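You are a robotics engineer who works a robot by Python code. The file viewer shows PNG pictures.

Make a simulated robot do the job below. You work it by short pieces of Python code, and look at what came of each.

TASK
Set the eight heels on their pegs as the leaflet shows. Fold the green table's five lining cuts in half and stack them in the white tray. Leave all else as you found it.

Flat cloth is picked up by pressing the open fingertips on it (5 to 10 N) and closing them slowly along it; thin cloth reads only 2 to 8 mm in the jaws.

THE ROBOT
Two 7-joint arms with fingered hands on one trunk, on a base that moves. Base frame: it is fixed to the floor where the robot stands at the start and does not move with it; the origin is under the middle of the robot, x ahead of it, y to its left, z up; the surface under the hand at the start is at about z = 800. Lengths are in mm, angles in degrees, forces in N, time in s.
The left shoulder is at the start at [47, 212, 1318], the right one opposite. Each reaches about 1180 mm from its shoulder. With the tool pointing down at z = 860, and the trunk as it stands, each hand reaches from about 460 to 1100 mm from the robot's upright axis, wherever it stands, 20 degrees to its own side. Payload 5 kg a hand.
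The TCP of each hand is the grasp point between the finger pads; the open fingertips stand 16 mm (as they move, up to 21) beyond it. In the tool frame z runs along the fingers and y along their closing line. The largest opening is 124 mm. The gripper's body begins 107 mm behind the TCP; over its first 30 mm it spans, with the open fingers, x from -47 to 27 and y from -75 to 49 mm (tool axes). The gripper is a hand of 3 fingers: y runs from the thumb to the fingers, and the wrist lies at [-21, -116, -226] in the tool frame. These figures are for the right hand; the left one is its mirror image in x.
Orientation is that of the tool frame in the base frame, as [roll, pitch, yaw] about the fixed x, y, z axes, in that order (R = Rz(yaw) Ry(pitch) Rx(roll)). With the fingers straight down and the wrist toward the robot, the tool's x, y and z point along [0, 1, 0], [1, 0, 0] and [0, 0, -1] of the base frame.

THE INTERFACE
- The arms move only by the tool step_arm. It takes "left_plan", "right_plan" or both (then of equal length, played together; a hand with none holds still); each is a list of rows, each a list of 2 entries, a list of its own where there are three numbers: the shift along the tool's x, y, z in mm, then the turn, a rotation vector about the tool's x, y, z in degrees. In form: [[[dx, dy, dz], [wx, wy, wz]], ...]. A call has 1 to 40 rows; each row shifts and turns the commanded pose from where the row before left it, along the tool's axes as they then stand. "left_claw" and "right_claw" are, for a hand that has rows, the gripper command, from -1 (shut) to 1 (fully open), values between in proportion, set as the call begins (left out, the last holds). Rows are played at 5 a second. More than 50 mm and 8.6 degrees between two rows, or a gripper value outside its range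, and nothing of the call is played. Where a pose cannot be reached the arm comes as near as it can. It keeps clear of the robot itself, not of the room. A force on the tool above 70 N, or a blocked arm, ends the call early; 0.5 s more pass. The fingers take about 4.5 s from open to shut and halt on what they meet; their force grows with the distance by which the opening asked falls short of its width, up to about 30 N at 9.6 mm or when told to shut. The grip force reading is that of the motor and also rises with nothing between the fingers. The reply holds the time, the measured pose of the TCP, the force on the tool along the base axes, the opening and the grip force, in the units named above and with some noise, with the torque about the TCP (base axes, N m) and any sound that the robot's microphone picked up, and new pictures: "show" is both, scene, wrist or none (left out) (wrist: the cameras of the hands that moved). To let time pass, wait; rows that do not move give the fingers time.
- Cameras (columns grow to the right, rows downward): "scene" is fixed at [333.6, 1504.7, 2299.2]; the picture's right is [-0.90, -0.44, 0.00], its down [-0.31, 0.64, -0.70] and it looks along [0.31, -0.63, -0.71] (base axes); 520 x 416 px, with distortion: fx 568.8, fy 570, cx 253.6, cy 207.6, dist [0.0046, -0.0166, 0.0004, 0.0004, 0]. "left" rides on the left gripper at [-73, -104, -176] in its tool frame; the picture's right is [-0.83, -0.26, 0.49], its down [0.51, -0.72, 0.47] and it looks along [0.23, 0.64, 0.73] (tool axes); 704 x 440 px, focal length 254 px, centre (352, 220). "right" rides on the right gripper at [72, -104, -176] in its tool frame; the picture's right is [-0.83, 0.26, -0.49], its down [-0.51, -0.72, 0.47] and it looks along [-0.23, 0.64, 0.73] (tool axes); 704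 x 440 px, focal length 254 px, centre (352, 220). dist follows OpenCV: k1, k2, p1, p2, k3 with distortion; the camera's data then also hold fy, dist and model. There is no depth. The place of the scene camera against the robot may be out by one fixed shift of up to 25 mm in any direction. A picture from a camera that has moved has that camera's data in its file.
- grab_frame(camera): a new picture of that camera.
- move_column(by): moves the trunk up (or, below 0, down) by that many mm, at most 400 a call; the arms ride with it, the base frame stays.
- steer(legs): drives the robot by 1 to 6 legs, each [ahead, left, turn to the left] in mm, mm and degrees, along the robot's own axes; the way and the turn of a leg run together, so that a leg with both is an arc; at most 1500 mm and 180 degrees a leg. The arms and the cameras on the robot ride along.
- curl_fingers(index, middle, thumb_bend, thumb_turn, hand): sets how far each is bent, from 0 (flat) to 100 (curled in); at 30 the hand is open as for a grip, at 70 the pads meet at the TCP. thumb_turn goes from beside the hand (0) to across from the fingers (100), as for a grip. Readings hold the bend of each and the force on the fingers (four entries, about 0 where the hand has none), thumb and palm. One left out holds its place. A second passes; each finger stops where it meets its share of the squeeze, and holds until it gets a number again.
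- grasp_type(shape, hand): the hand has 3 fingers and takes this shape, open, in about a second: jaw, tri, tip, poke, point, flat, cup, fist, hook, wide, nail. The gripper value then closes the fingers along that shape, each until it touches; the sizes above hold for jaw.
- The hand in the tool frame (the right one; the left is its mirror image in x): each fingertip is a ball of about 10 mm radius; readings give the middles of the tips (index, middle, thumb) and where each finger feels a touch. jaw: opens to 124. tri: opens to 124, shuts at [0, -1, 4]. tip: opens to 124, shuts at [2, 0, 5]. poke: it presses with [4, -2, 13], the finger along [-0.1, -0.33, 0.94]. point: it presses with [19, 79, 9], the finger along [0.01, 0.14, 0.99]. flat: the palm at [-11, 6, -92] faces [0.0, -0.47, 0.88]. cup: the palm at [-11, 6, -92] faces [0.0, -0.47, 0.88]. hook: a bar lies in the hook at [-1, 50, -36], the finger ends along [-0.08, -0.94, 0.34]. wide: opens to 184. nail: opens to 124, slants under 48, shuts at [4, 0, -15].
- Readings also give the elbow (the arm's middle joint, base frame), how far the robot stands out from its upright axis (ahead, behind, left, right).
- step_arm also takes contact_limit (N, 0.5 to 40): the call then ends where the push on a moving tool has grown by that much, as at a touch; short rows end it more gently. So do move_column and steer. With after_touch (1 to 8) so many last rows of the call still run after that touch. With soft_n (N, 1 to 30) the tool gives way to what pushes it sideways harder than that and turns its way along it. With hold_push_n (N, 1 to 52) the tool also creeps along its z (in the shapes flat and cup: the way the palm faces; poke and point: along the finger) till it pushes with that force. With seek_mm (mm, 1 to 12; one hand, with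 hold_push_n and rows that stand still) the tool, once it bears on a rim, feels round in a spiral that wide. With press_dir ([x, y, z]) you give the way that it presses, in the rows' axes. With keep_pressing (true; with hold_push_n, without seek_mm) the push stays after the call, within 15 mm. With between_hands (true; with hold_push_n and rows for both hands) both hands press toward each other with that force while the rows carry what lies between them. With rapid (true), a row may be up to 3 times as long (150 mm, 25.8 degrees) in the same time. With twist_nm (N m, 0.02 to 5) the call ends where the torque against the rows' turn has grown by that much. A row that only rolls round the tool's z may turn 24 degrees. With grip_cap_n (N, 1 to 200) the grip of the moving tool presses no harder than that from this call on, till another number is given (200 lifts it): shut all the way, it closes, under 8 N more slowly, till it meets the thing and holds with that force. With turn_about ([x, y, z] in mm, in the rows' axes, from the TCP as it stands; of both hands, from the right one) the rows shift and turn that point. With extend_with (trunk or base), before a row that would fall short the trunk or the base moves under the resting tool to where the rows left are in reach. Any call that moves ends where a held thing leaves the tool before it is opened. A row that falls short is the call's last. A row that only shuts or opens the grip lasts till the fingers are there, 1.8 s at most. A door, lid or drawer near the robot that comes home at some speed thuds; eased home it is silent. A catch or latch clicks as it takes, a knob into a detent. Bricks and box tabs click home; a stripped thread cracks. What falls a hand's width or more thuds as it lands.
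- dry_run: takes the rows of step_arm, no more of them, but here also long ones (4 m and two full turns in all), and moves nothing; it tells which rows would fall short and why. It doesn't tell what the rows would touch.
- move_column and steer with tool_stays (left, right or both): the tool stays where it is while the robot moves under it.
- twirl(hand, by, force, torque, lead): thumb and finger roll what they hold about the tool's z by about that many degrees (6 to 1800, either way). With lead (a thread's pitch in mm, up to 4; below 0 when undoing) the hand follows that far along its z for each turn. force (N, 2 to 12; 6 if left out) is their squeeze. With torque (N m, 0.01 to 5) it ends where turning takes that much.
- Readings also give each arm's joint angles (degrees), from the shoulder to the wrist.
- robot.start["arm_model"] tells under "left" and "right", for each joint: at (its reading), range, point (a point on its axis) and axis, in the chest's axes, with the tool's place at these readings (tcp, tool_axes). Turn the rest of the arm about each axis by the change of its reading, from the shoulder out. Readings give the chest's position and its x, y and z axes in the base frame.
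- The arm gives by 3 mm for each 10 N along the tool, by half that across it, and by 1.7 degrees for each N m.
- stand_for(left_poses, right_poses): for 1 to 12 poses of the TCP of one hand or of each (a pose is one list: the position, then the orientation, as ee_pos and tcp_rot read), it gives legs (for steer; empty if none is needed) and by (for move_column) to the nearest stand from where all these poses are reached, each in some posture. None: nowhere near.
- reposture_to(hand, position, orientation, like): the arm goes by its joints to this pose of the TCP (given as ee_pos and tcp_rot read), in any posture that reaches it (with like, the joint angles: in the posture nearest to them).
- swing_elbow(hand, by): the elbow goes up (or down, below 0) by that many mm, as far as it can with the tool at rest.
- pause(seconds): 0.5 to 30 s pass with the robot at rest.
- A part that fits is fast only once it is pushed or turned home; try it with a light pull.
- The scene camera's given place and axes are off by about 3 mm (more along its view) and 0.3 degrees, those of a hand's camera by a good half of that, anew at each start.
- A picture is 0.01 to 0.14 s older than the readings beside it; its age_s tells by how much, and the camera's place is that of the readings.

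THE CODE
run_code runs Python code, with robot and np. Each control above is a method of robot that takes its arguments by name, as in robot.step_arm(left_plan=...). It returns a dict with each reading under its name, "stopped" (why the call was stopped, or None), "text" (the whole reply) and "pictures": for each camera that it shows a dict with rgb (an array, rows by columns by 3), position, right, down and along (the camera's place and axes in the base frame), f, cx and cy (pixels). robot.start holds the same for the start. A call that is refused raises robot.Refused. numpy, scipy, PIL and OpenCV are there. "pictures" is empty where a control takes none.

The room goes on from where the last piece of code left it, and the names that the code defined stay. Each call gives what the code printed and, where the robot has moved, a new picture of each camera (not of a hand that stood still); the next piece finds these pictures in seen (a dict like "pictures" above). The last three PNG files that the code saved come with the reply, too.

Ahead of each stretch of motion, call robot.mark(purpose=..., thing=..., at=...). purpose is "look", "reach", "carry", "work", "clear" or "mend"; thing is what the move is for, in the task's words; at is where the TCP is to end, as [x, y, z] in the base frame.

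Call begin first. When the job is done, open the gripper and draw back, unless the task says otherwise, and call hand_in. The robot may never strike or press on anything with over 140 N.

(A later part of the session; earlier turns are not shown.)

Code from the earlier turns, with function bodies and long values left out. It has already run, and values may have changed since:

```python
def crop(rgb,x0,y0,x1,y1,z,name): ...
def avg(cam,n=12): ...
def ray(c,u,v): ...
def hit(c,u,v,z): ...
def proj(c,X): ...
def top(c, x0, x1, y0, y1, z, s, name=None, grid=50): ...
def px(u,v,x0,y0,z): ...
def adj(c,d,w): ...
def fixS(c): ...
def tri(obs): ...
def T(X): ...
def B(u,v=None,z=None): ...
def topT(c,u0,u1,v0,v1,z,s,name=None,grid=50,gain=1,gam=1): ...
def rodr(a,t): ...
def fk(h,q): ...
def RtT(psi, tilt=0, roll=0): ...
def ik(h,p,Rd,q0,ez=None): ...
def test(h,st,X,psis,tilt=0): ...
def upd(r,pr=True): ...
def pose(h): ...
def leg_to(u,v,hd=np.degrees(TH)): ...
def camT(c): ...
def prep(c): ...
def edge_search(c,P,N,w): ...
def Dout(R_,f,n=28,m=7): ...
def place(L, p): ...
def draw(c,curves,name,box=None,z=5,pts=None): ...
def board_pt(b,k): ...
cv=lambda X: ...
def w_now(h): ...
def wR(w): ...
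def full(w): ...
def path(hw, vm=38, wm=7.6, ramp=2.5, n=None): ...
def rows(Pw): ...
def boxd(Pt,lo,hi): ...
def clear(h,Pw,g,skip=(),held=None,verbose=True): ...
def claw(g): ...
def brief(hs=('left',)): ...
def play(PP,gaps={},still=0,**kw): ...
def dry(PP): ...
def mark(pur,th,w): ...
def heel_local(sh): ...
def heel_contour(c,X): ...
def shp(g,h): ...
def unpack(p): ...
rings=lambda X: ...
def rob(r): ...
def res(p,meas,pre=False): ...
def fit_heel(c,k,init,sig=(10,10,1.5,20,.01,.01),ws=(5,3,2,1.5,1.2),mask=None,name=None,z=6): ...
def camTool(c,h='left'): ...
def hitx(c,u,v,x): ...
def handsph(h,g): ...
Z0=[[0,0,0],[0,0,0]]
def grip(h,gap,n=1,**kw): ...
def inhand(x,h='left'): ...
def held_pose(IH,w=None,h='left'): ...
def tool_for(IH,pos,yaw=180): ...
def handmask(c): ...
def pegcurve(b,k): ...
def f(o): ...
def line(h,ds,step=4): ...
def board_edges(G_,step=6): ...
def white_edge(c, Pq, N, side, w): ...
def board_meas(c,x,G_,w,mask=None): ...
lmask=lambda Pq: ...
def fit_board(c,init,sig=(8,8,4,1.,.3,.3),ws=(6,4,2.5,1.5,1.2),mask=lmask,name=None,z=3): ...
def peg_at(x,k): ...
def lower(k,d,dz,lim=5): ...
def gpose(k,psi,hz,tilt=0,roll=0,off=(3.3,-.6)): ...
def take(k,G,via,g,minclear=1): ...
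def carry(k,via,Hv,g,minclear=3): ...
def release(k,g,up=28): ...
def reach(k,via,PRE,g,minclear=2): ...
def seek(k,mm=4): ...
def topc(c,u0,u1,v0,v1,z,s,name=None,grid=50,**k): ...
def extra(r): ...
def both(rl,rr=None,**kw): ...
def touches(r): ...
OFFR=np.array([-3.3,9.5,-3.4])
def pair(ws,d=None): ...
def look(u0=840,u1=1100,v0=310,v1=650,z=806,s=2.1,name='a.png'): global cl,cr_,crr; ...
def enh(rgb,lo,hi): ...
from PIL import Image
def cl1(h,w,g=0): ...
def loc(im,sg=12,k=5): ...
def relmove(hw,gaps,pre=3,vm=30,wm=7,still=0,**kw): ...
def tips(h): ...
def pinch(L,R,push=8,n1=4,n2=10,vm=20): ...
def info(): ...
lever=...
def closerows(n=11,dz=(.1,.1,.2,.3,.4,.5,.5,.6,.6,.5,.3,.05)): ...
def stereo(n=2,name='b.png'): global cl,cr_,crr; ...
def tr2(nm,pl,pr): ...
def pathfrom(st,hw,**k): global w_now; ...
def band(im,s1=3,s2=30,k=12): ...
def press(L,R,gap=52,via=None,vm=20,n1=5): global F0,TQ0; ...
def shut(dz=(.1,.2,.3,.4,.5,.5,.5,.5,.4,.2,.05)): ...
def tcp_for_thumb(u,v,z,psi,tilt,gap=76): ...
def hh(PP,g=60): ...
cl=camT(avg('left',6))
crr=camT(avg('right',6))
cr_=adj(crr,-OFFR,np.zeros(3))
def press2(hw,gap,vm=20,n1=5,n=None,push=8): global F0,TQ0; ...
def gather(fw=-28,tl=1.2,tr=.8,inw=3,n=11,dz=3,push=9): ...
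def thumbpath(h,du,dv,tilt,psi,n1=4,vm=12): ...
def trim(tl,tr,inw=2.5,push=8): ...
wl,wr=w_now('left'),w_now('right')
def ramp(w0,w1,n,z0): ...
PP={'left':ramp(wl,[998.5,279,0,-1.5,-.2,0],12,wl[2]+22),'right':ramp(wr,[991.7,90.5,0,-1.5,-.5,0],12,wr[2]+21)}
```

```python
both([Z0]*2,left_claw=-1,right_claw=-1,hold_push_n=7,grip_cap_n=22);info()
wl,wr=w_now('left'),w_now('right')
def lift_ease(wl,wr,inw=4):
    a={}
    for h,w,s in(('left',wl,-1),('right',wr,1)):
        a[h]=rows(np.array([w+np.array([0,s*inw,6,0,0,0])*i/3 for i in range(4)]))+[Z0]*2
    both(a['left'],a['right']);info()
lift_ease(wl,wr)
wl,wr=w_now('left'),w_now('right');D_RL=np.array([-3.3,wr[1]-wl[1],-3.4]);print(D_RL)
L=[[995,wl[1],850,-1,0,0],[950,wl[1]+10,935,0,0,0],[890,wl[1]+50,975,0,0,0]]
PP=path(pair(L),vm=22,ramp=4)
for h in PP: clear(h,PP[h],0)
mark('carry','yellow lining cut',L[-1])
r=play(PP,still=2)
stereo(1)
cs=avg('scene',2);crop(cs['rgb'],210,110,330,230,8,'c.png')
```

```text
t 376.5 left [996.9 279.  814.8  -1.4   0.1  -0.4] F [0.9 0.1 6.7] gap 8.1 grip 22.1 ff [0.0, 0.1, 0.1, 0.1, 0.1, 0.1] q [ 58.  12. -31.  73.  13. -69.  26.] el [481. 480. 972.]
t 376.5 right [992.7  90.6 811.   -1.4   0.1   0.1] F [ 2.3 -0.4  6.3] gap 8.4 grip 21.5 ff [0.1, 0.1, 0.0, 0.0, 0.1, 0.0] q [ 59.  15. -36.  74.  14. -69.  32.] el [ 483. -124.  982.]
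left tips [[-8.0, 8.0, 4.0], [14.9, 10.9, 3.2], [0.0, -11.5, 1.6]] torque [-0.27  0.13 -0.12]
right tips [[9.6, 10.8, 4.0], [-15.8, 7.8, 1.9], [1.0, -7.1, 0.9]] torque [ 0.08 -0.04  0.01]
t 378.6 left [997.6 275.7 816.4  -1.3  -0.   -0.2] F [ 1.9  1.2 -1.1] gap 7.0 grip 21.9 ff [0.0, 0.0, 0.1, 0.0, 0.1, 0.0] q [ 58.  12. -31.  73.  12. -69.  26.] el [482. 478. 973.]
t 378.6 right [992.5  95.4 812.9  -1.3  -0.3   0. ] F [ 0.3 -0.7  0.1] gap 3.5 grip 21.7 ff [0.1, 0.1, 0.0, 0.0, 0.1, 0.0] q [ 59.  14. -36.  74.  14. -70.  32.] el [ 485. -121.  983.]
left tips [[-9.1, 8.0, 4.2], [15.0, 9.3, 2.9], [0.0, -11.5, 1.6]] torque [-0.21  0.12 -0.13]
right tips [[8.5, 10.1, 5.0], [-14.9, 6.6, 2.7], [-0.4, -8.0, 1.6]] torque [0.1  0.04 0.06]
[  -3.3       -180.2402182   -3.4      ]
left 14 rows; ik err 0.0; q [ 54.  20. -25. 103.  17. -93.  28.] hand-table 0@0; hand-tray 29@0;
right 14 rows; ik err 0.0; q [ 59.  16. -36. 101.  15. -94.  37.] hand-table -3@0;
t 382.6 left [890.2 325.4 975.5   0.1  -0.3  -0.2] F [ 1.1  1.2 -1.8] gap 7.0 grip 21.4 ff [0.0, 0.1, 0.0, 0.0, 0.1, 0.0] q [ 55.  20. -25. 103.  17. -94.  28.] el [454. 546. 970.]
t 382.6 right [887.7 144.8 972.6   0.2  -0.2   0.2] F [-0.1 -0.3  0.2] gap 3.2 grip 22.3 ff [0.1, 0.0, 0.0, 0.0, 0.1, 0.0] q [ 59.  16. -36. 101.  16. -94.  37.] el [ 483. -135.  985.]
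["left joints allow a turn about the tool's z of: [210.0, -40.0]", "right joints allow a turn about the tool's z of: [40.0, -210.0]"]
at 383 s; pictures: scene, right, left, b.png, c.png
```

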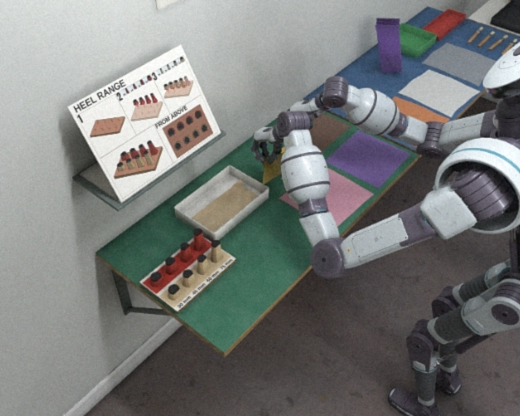

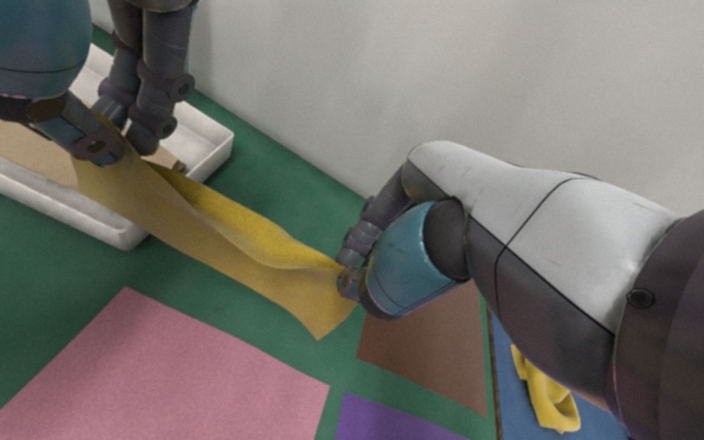

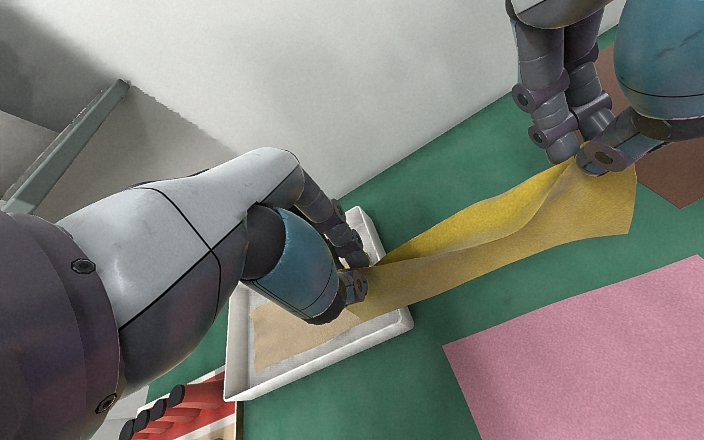

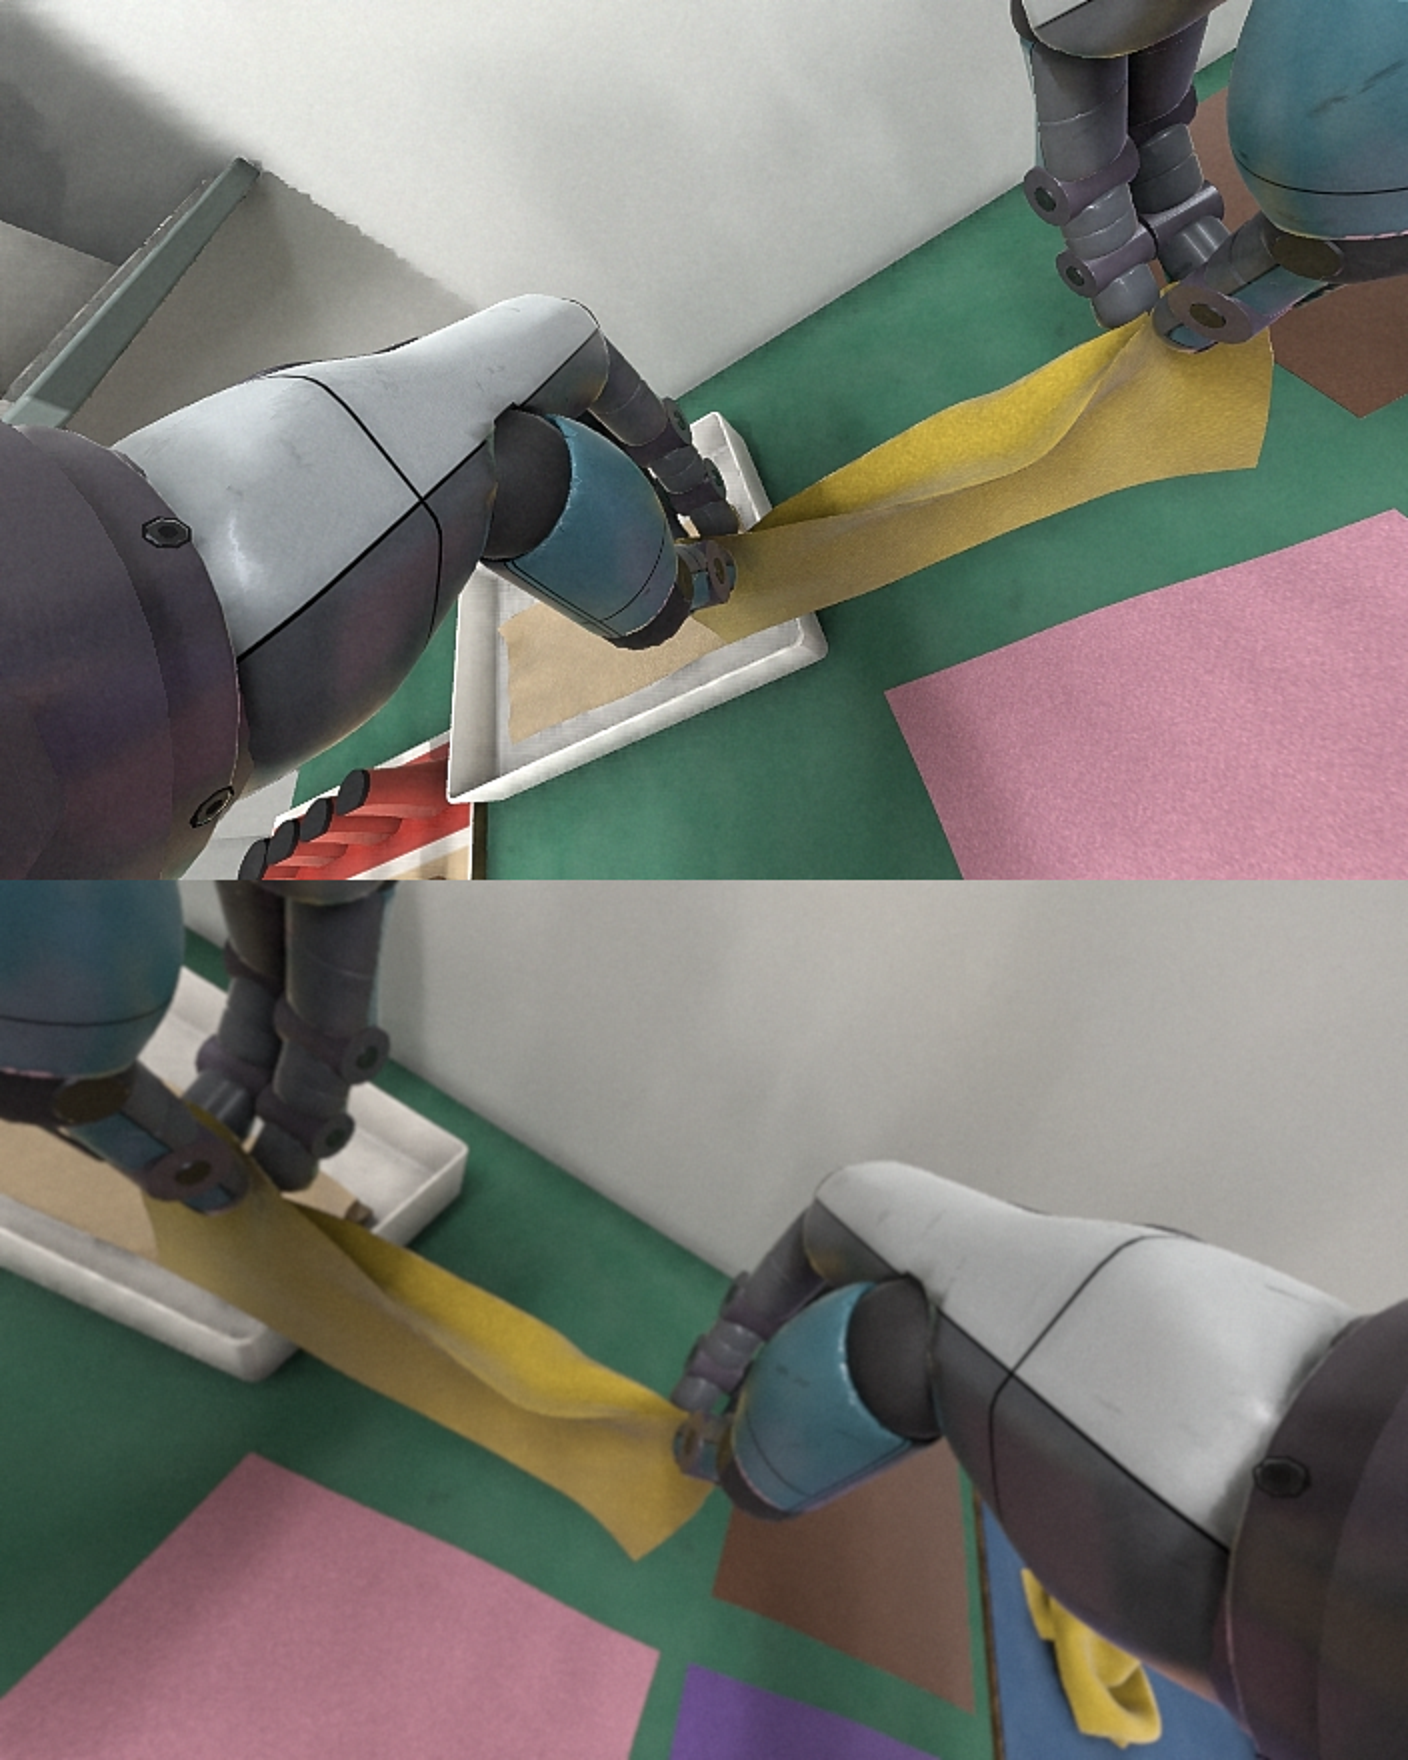

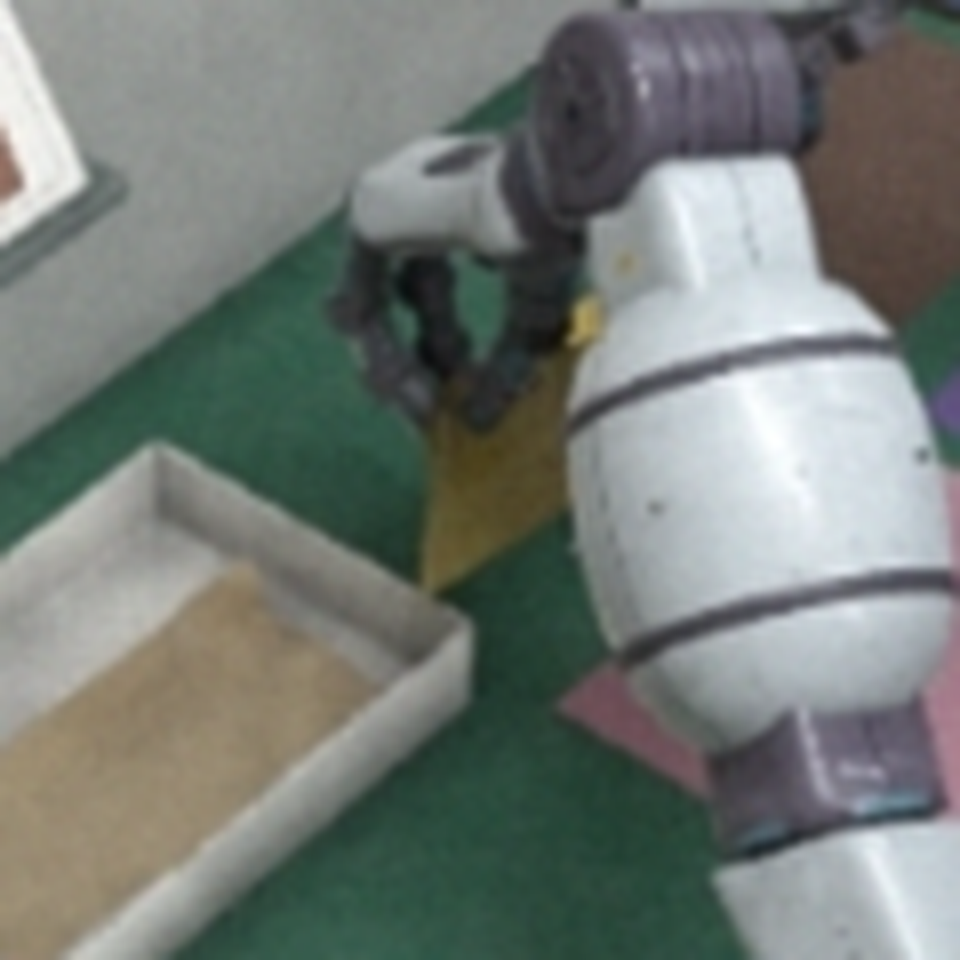

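```python
stereo(2,'a.png')
p=tr2('near L',(724,642),(160,1264));p2=tr2('near R',(1256,466),(637,1559))
cs=avg('scene',8);crop(enh(cs['rgb'],30,170),255,150,290,192,24,'c.png')
csT=camT(fixS(cs))
for q in (p,p+[10,0,0],p+[10,0,-20]): print(q.round(),(np.ravel(proj(csT,q))[:2]-[255,150]+.5)*24)
print(hit(cl,449/2,801/2,850),hit(cl,827/2,648/2,850),hit(cl,720/2,413/2,850),hit(cr_,468/2,(1146-880)/2,850),hit(cr_,252/2,(1345-880)/2,850))
Image.fromarray(np.hstack([topc(cl,840,1100,310,650,806,2),topc(csT,840,1100,310,650,806,2)])).save('b.png')
```

```text
near L [886.6 371.9 875. ] [0.69, 0.84]
near R [863.2 102.1 850.8] [1.92, 1.54]
[887. 372. 875.] [133.29056832 863.01233227]
[897. 372. 875.] [ 82.3948439  833.63684497]
[897. 372. 855.] [ 81.43157538 929.53452008]
[880.18054663 624.63918657 850.        ] [867.59981071 322.56903127 850.        ] [1065.73519011  328.85743494  850.        ] [1073.36061329  332.37539712  850.        ] [879.15731859 330.12212653 850.        ]
at 383 s; pictures: a.png, c.png, b.png
```

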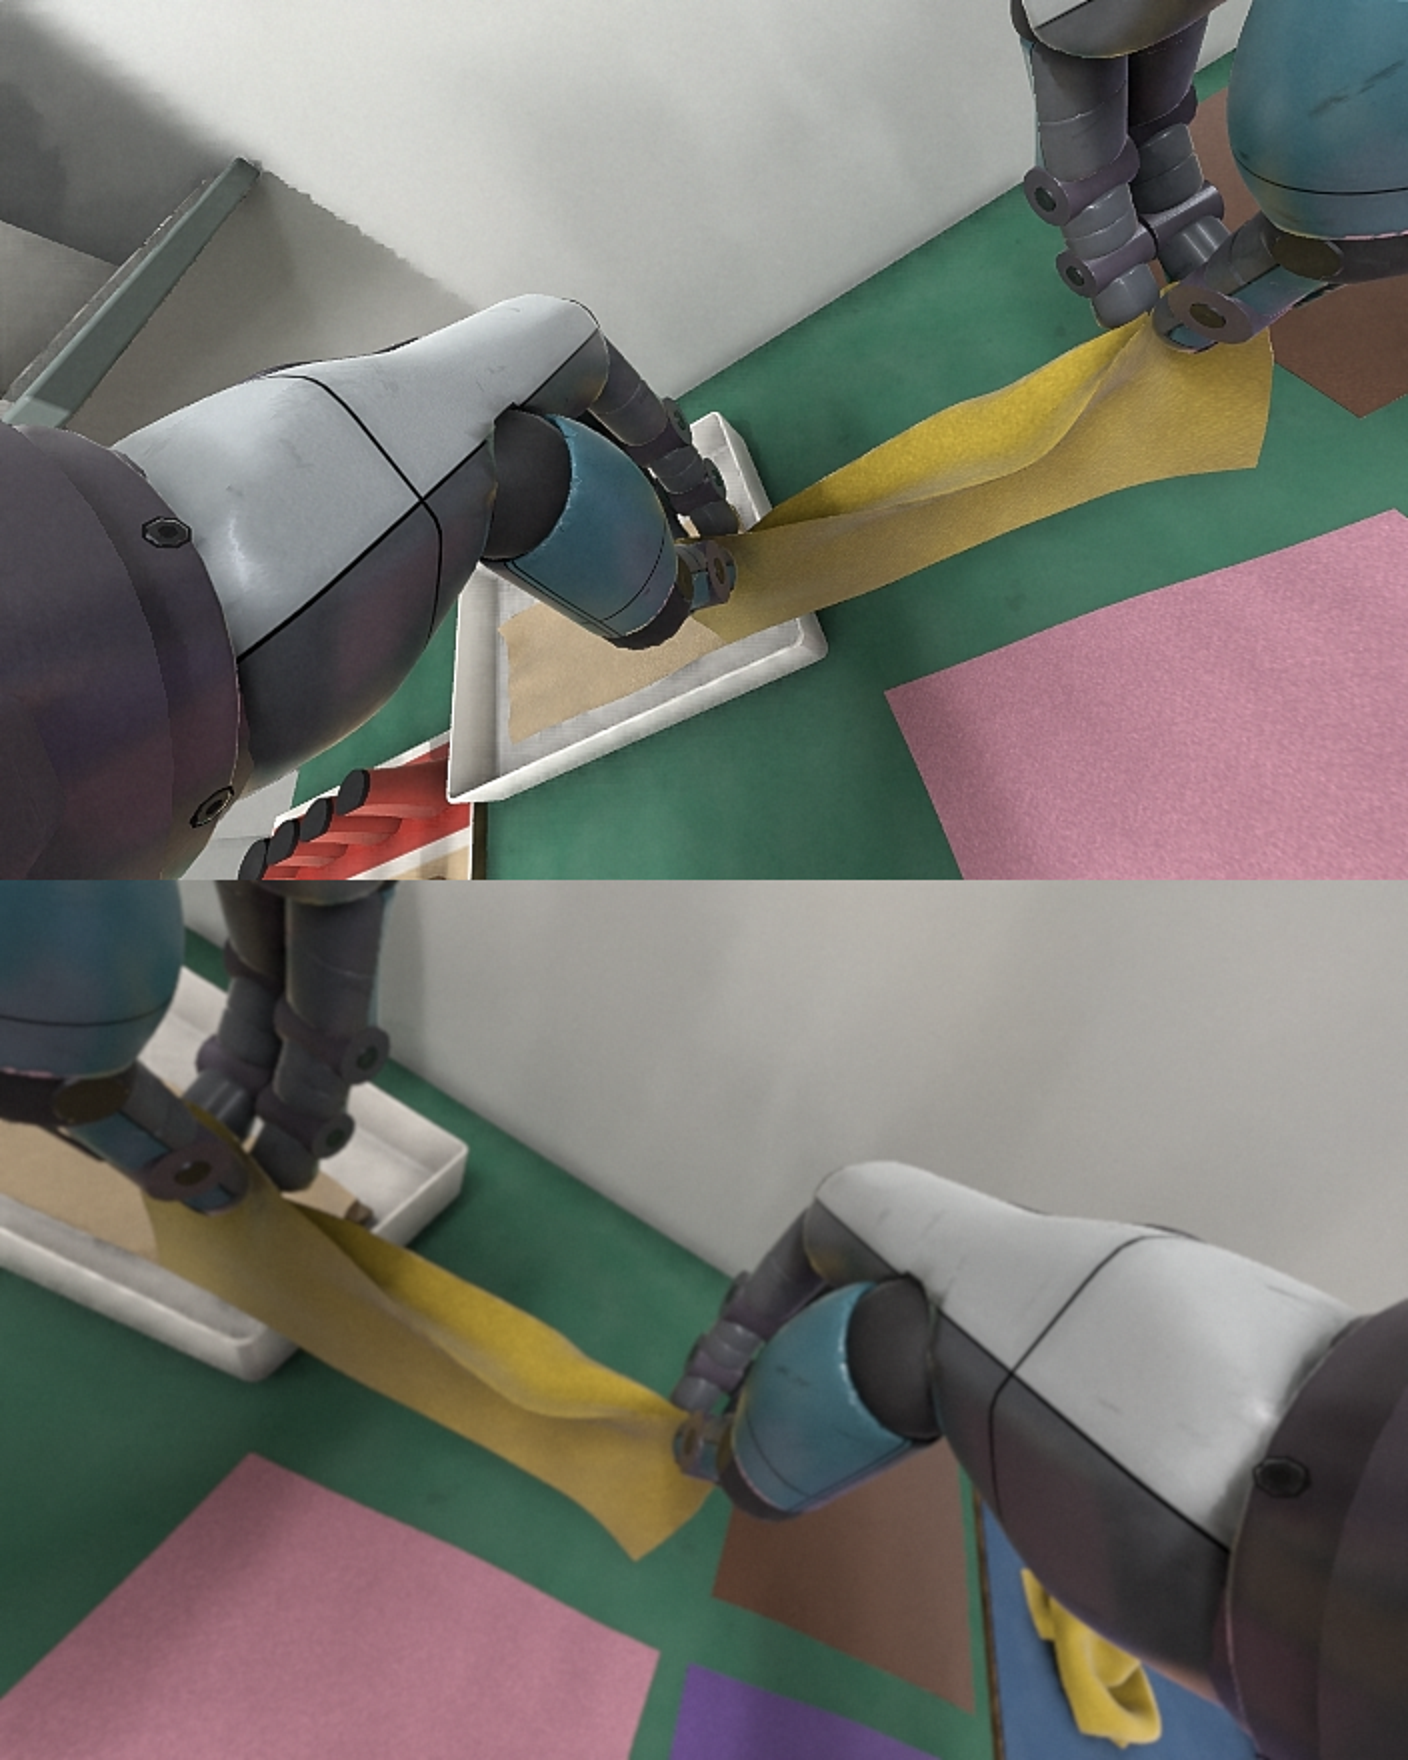

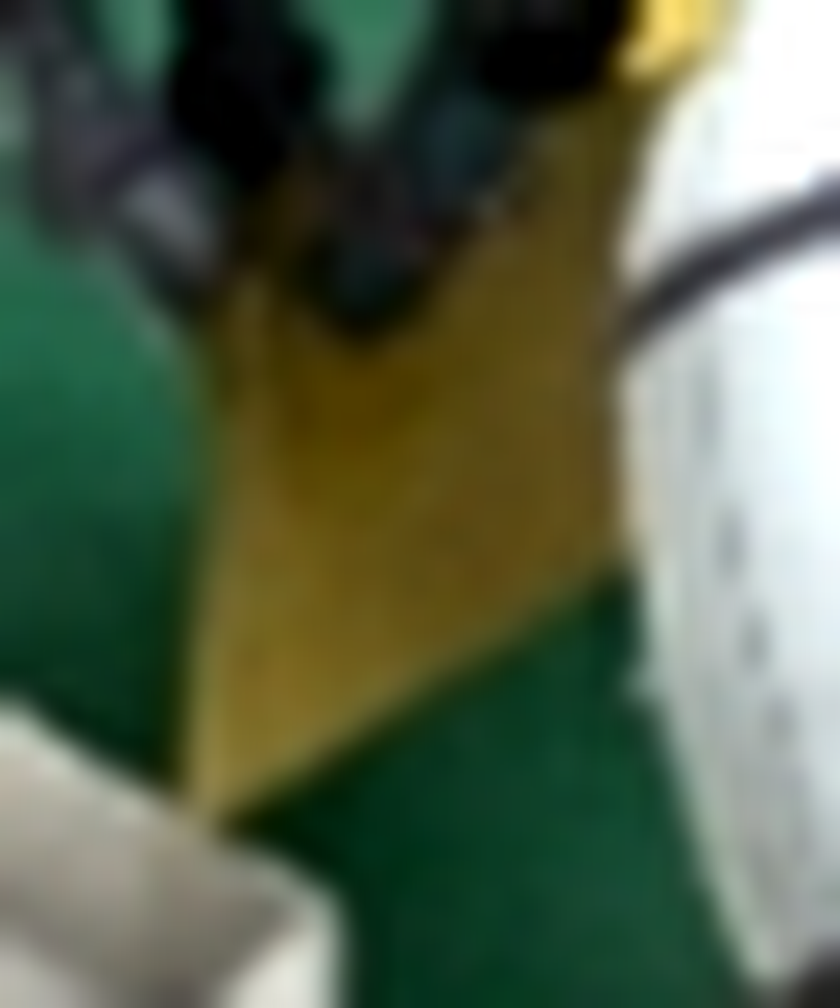

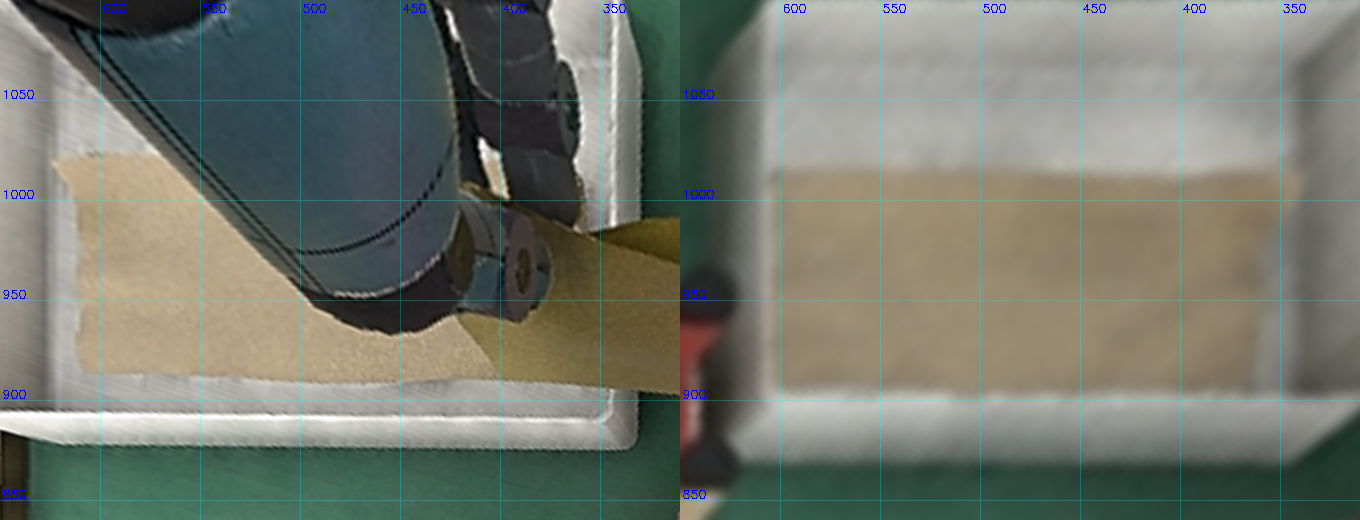

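```python
L=[[890,420,992,0,5,0],[900,545,985,0,10,0],[914,576,945,0,10,0],[925,576,905,0,10,0],[965,576,866,0,9,0],[1003,576,841,0,8,0]]
R=[[887,239.5,993,0,5,0],[900,364.5,995,0,10,0],[922,395.5,962,0,10,0],[937,395.5,922,0,10,0],[977,395.5,872,0,9,0],[1011,395.5,838,0,8,0]]
PP=path({'left':L,'right':R},vm=28)
for h in PP: clear(h,PP[h],0)
print(hh(PP,0))
for h in PP: print(h,cl1(h,PP[h][-1],30))
r=dry(PP)
```

```text
left 18 rows; ik err 0.0; q [ 51.  29. -15.  75.  28. -58.   7.] hand-tray 23@18; hand-table 24@18;
right 18 rows; ik err 0.0; q [ 69.  -9. -49.  53.  -2. -63.  51.] hand-tray 20@18; hand-table 21@18;
(np.float64(12.2), 4, (np.int64(36), np.int64(36)), 40)
left {('hand', 'table'): 22, ('hand', 'tray'): 19}
right {('hand', 'table'): 19, ('hand', 'tray'): 11}
every row is in reach
left fingertips at the last pose, as now bent (base frame): [[1121.0, 298.0, 839.0], [1128.0, 321.0, 840.0], [1105.0, 311.0, 838.0]]
right fingertips at the last pose, as now bent (base frame): [[1090.0, 136.0, 834.0], [1080.0, 115.0, 835.0], [1071.0, 133.0, 834.0]]
at 383 s; pictures: scene
```

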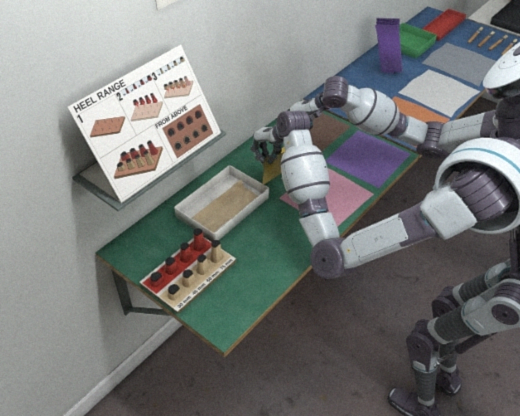

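```python
mark('carry','yellow lining cut',L[-1])
r=play(PP,still=0)
look(z=810)
```

```text
t 386.6 left [1002.8  575.7  841.3   -0.1    8.3    0.1] F [ 1.4  1.  -1.7] gap 0.0 grip 22.7 ff [0.1, 0.0, 0.0, 0.0, 0.0, 0.1] q [ 51.  29. -15.  75.  28. -57.   7.] el [418. 622. 982.]
t 386.6 right [1011.5  394.8  837.    -0.     8.3   -0.2] F [ 0.4 -0.4  0.1] gap 3.2 grip 22.2 ff [0.0, 0.0, 0.0, 0.1, 0.1, 0.1] q [ 80.  -3. -74.  53.  16. -62.  66.] el [ 579.   39. 1099.]
["left joints allow a turn about the tool's z of: [90.0, -40.0]", "right joints allow a turn about the tool's z of: [40.0, -80.0]"]
at 388 s; pictures: scene, right, left, a.png
```

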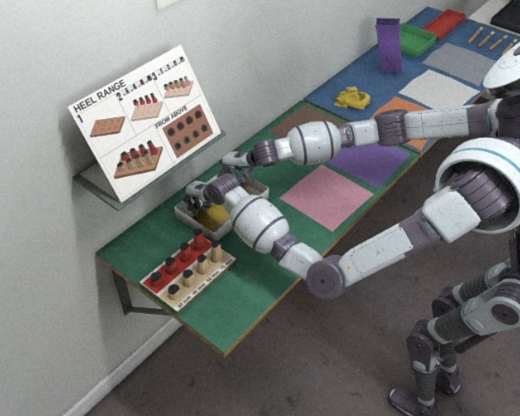

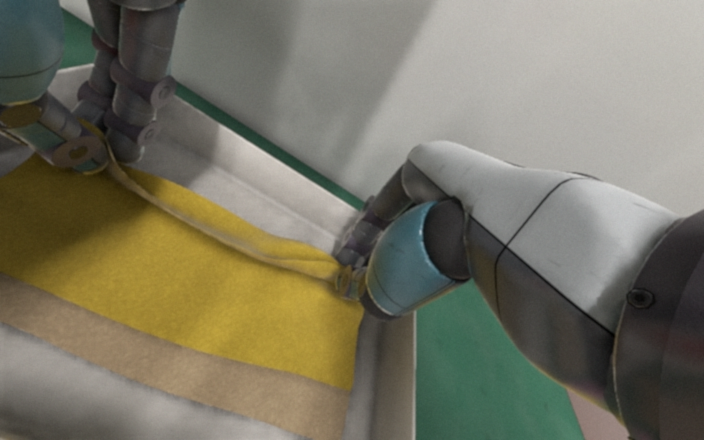

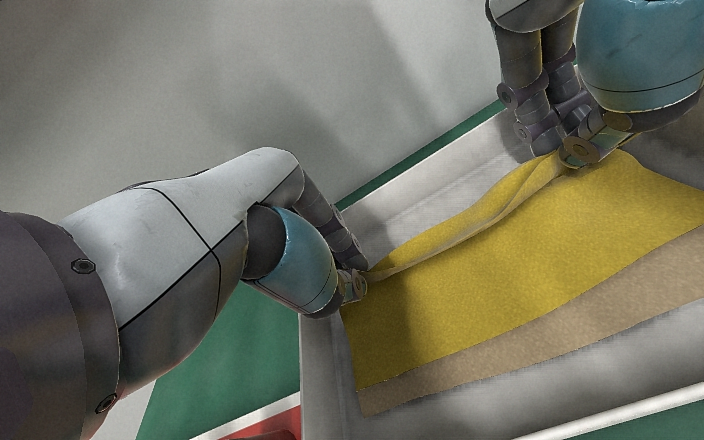

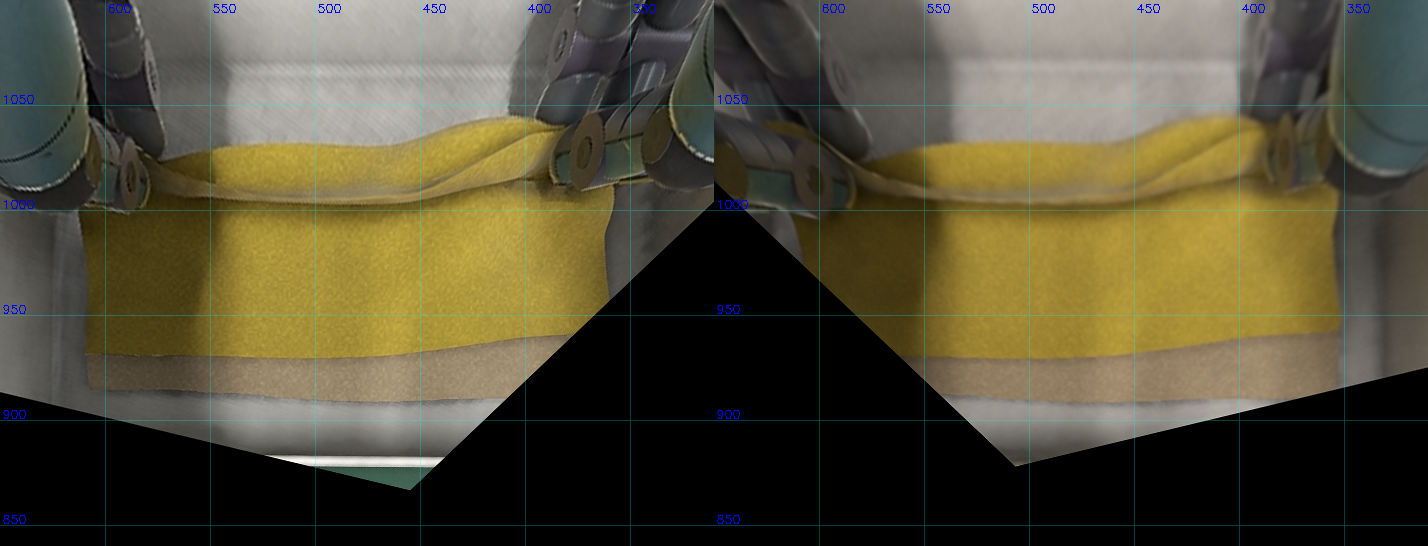

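```python
L=[[960,577,880,0,4,0],[912,578,922,0,0,0],[900,578,916,0,0,0],[915,578,897,0,0,0],[962,578,864,0,4,0],[1008,578,838,0,8,0]]
R=[[962,395,880,0,4,0],[912,395,926,0,0,0],[900,395,920,0,0,0],[915,395,899,0,0,0],[963,395,863,0,4,0],[1010,395,835,0,8,0]]
PP=path({'left':L,'right':R},vm=20)
for h in PP: clear(h,PP[h],0)
mark('mend','yellow lining cut',L[-1])
r=play(PP,still=0)
look(z=810)
```

```text
left 17 rows; ik err 0.0; q [ 52.  28. -15.  74.  28. -57.   6.] hand-table 21@17; hand-tray 21@16;
right 17 rows; ik err 0.0; q [ 80.  -3. -75.  53.  17. -61.  66.] hand-table 18@17; hand-tray 20@0;
t 392.3 left [1008.6  578.6  838.9    0.1    8.     0.1] F [ 1.1  1.1 -1.5] gap 0.0 grip 21.8 ff [0.1, 0.1, 0.0, 0.1, 0.0, 0.0] q [ 52.  28. -15.  74.  28. -57.   6.] el [424. 620. 985.]
t 392.3 right [1010.   394.8  835.6   -0.1    7.7    0.1] F [0.  0.  0.3] gap 3.2 grip 21.7 ff [0.0, 0.1, 0.0, 0.1, 0.0, 0.1] q [ 83.  -2. -82.  53.  23. -60.  70.] el [ 591.   33. 1121.]
["left joints allow a turn about the tool's z of: [90.0, -40.0]", "right joints allow a turn about the tool's z of: [40.0, -80.0]"]
at 392 s; pictures: scene, left, a.png
```

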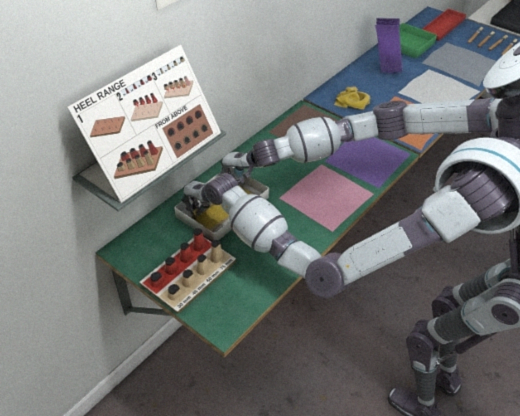

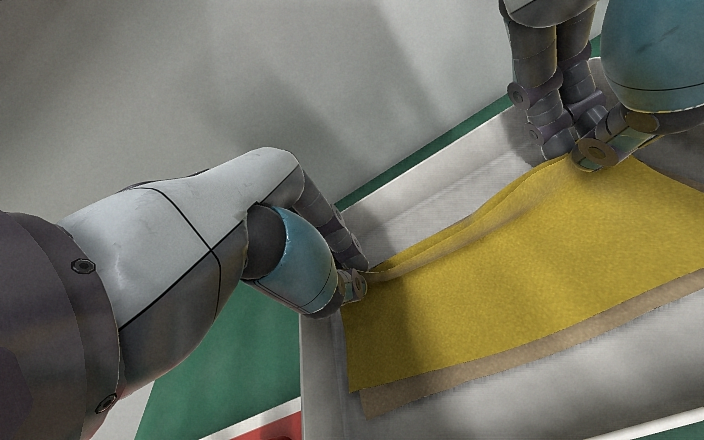

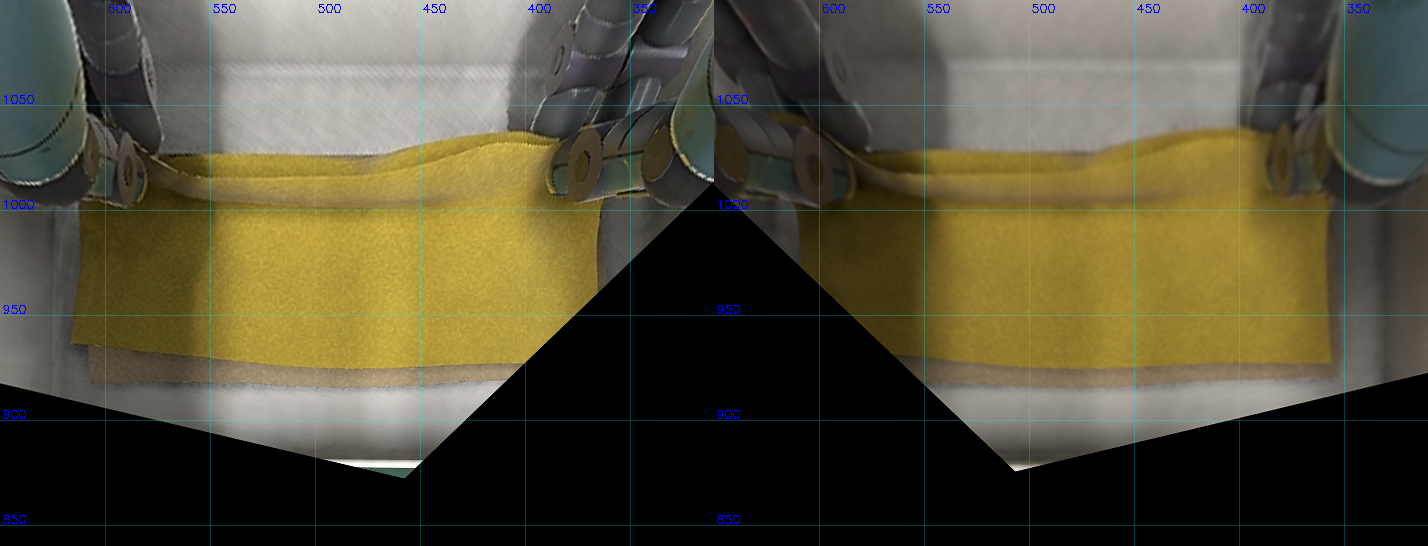

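```python
def release(fw=8,gap=28,to=None,n=5,gap2=None):
    wl,wr=w_now('left'),w_now('right')
    A=np.array([wl+np.array([fw,0,0,0,4,0])*i/n for i in range(n+1)]);Bq=np.array([wr+np.array([fw,0,0,0,4,0])*i/n for i in range(n+1)])
    P2=pathfrom({'left':A[-1],'right':Bq[-1]},{'left':[A[-1]+[2,0,26,0,0,0],A[-1]+[-30,0,52,0,-6,0]],'right':[Bq[-1]+[2,0,26,0,0,0],Bq[-1]+[-30,0,52,0,-6,0]]},vm=22)
    PP={'left':np.vstack([A,P2['left'][1:]]),'right':np.vstack([Bq,P2['right'][1:]])}
    b=[clear(h,PP[h],gap) for h in PP]
    assert min(x['hand','tray'][0] for x in b)>3
    return play(PP,gaps={'left':gap,'right':gap},still=0)
def traylook(z=812):
    global cl,crr,cr_
    cl=camT(avg('left',5));crr=camT(avg('right',5));cr_=adj(crr,-OFFR,np.zeros(3))
    A=topc(cl,870,1070,320,640,z,4);Bq=topc(cr_,870,1070,320,640,z,4)
    Image.fromarray(np.vstack([enh(A,30,220),enh(Bq,30,220)])).save('a.png')
mark('clear','yellow lining cut',[987,578,890])
release();traylook()
```

```text
left 11 rows; ik err 0.0; q [ 52.  31. -14.  81.  29. -66.   8.] hand-tray 9@6; hand-table 18@5;
right 11 rows; ik err 0.0; q [ 86.   0. -80.  62.  26. -68.  69.] hand-tray 6@5; hand-table 15@5;
t 395.0 left [986.6 578.4 890.9   0.1   6.    0.3] F [ 1.4  1.2 -1.4] gap 28.1 grip 0.1 ff [0.0, 0.0, 0.0, 0.0, 0.1, 0.0] q [ 52.  31. -14.  81.  29. -66.   8.] el [420. 637. 993.]
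t 395.0 right [988.6 394.9 887.5  -0.1   5.5  -0. ] F [ 0.2 -0.6  0. ] gap 27.8 grip 0.1 ff [0.1, 0.0, 0.0, 0.0, 0.0, 0.0] q [ 88.   0. -84.  61.  29. -67.  71.] el [ 607.    8. 1154.]
["left joints allow a turn about the tool's z of: [100.0, -40.0]", "right joints allow a turn about the tool's z of: [50.0, -90.0]"]
at 395 s; pictures: scene, right, left, a.png
```

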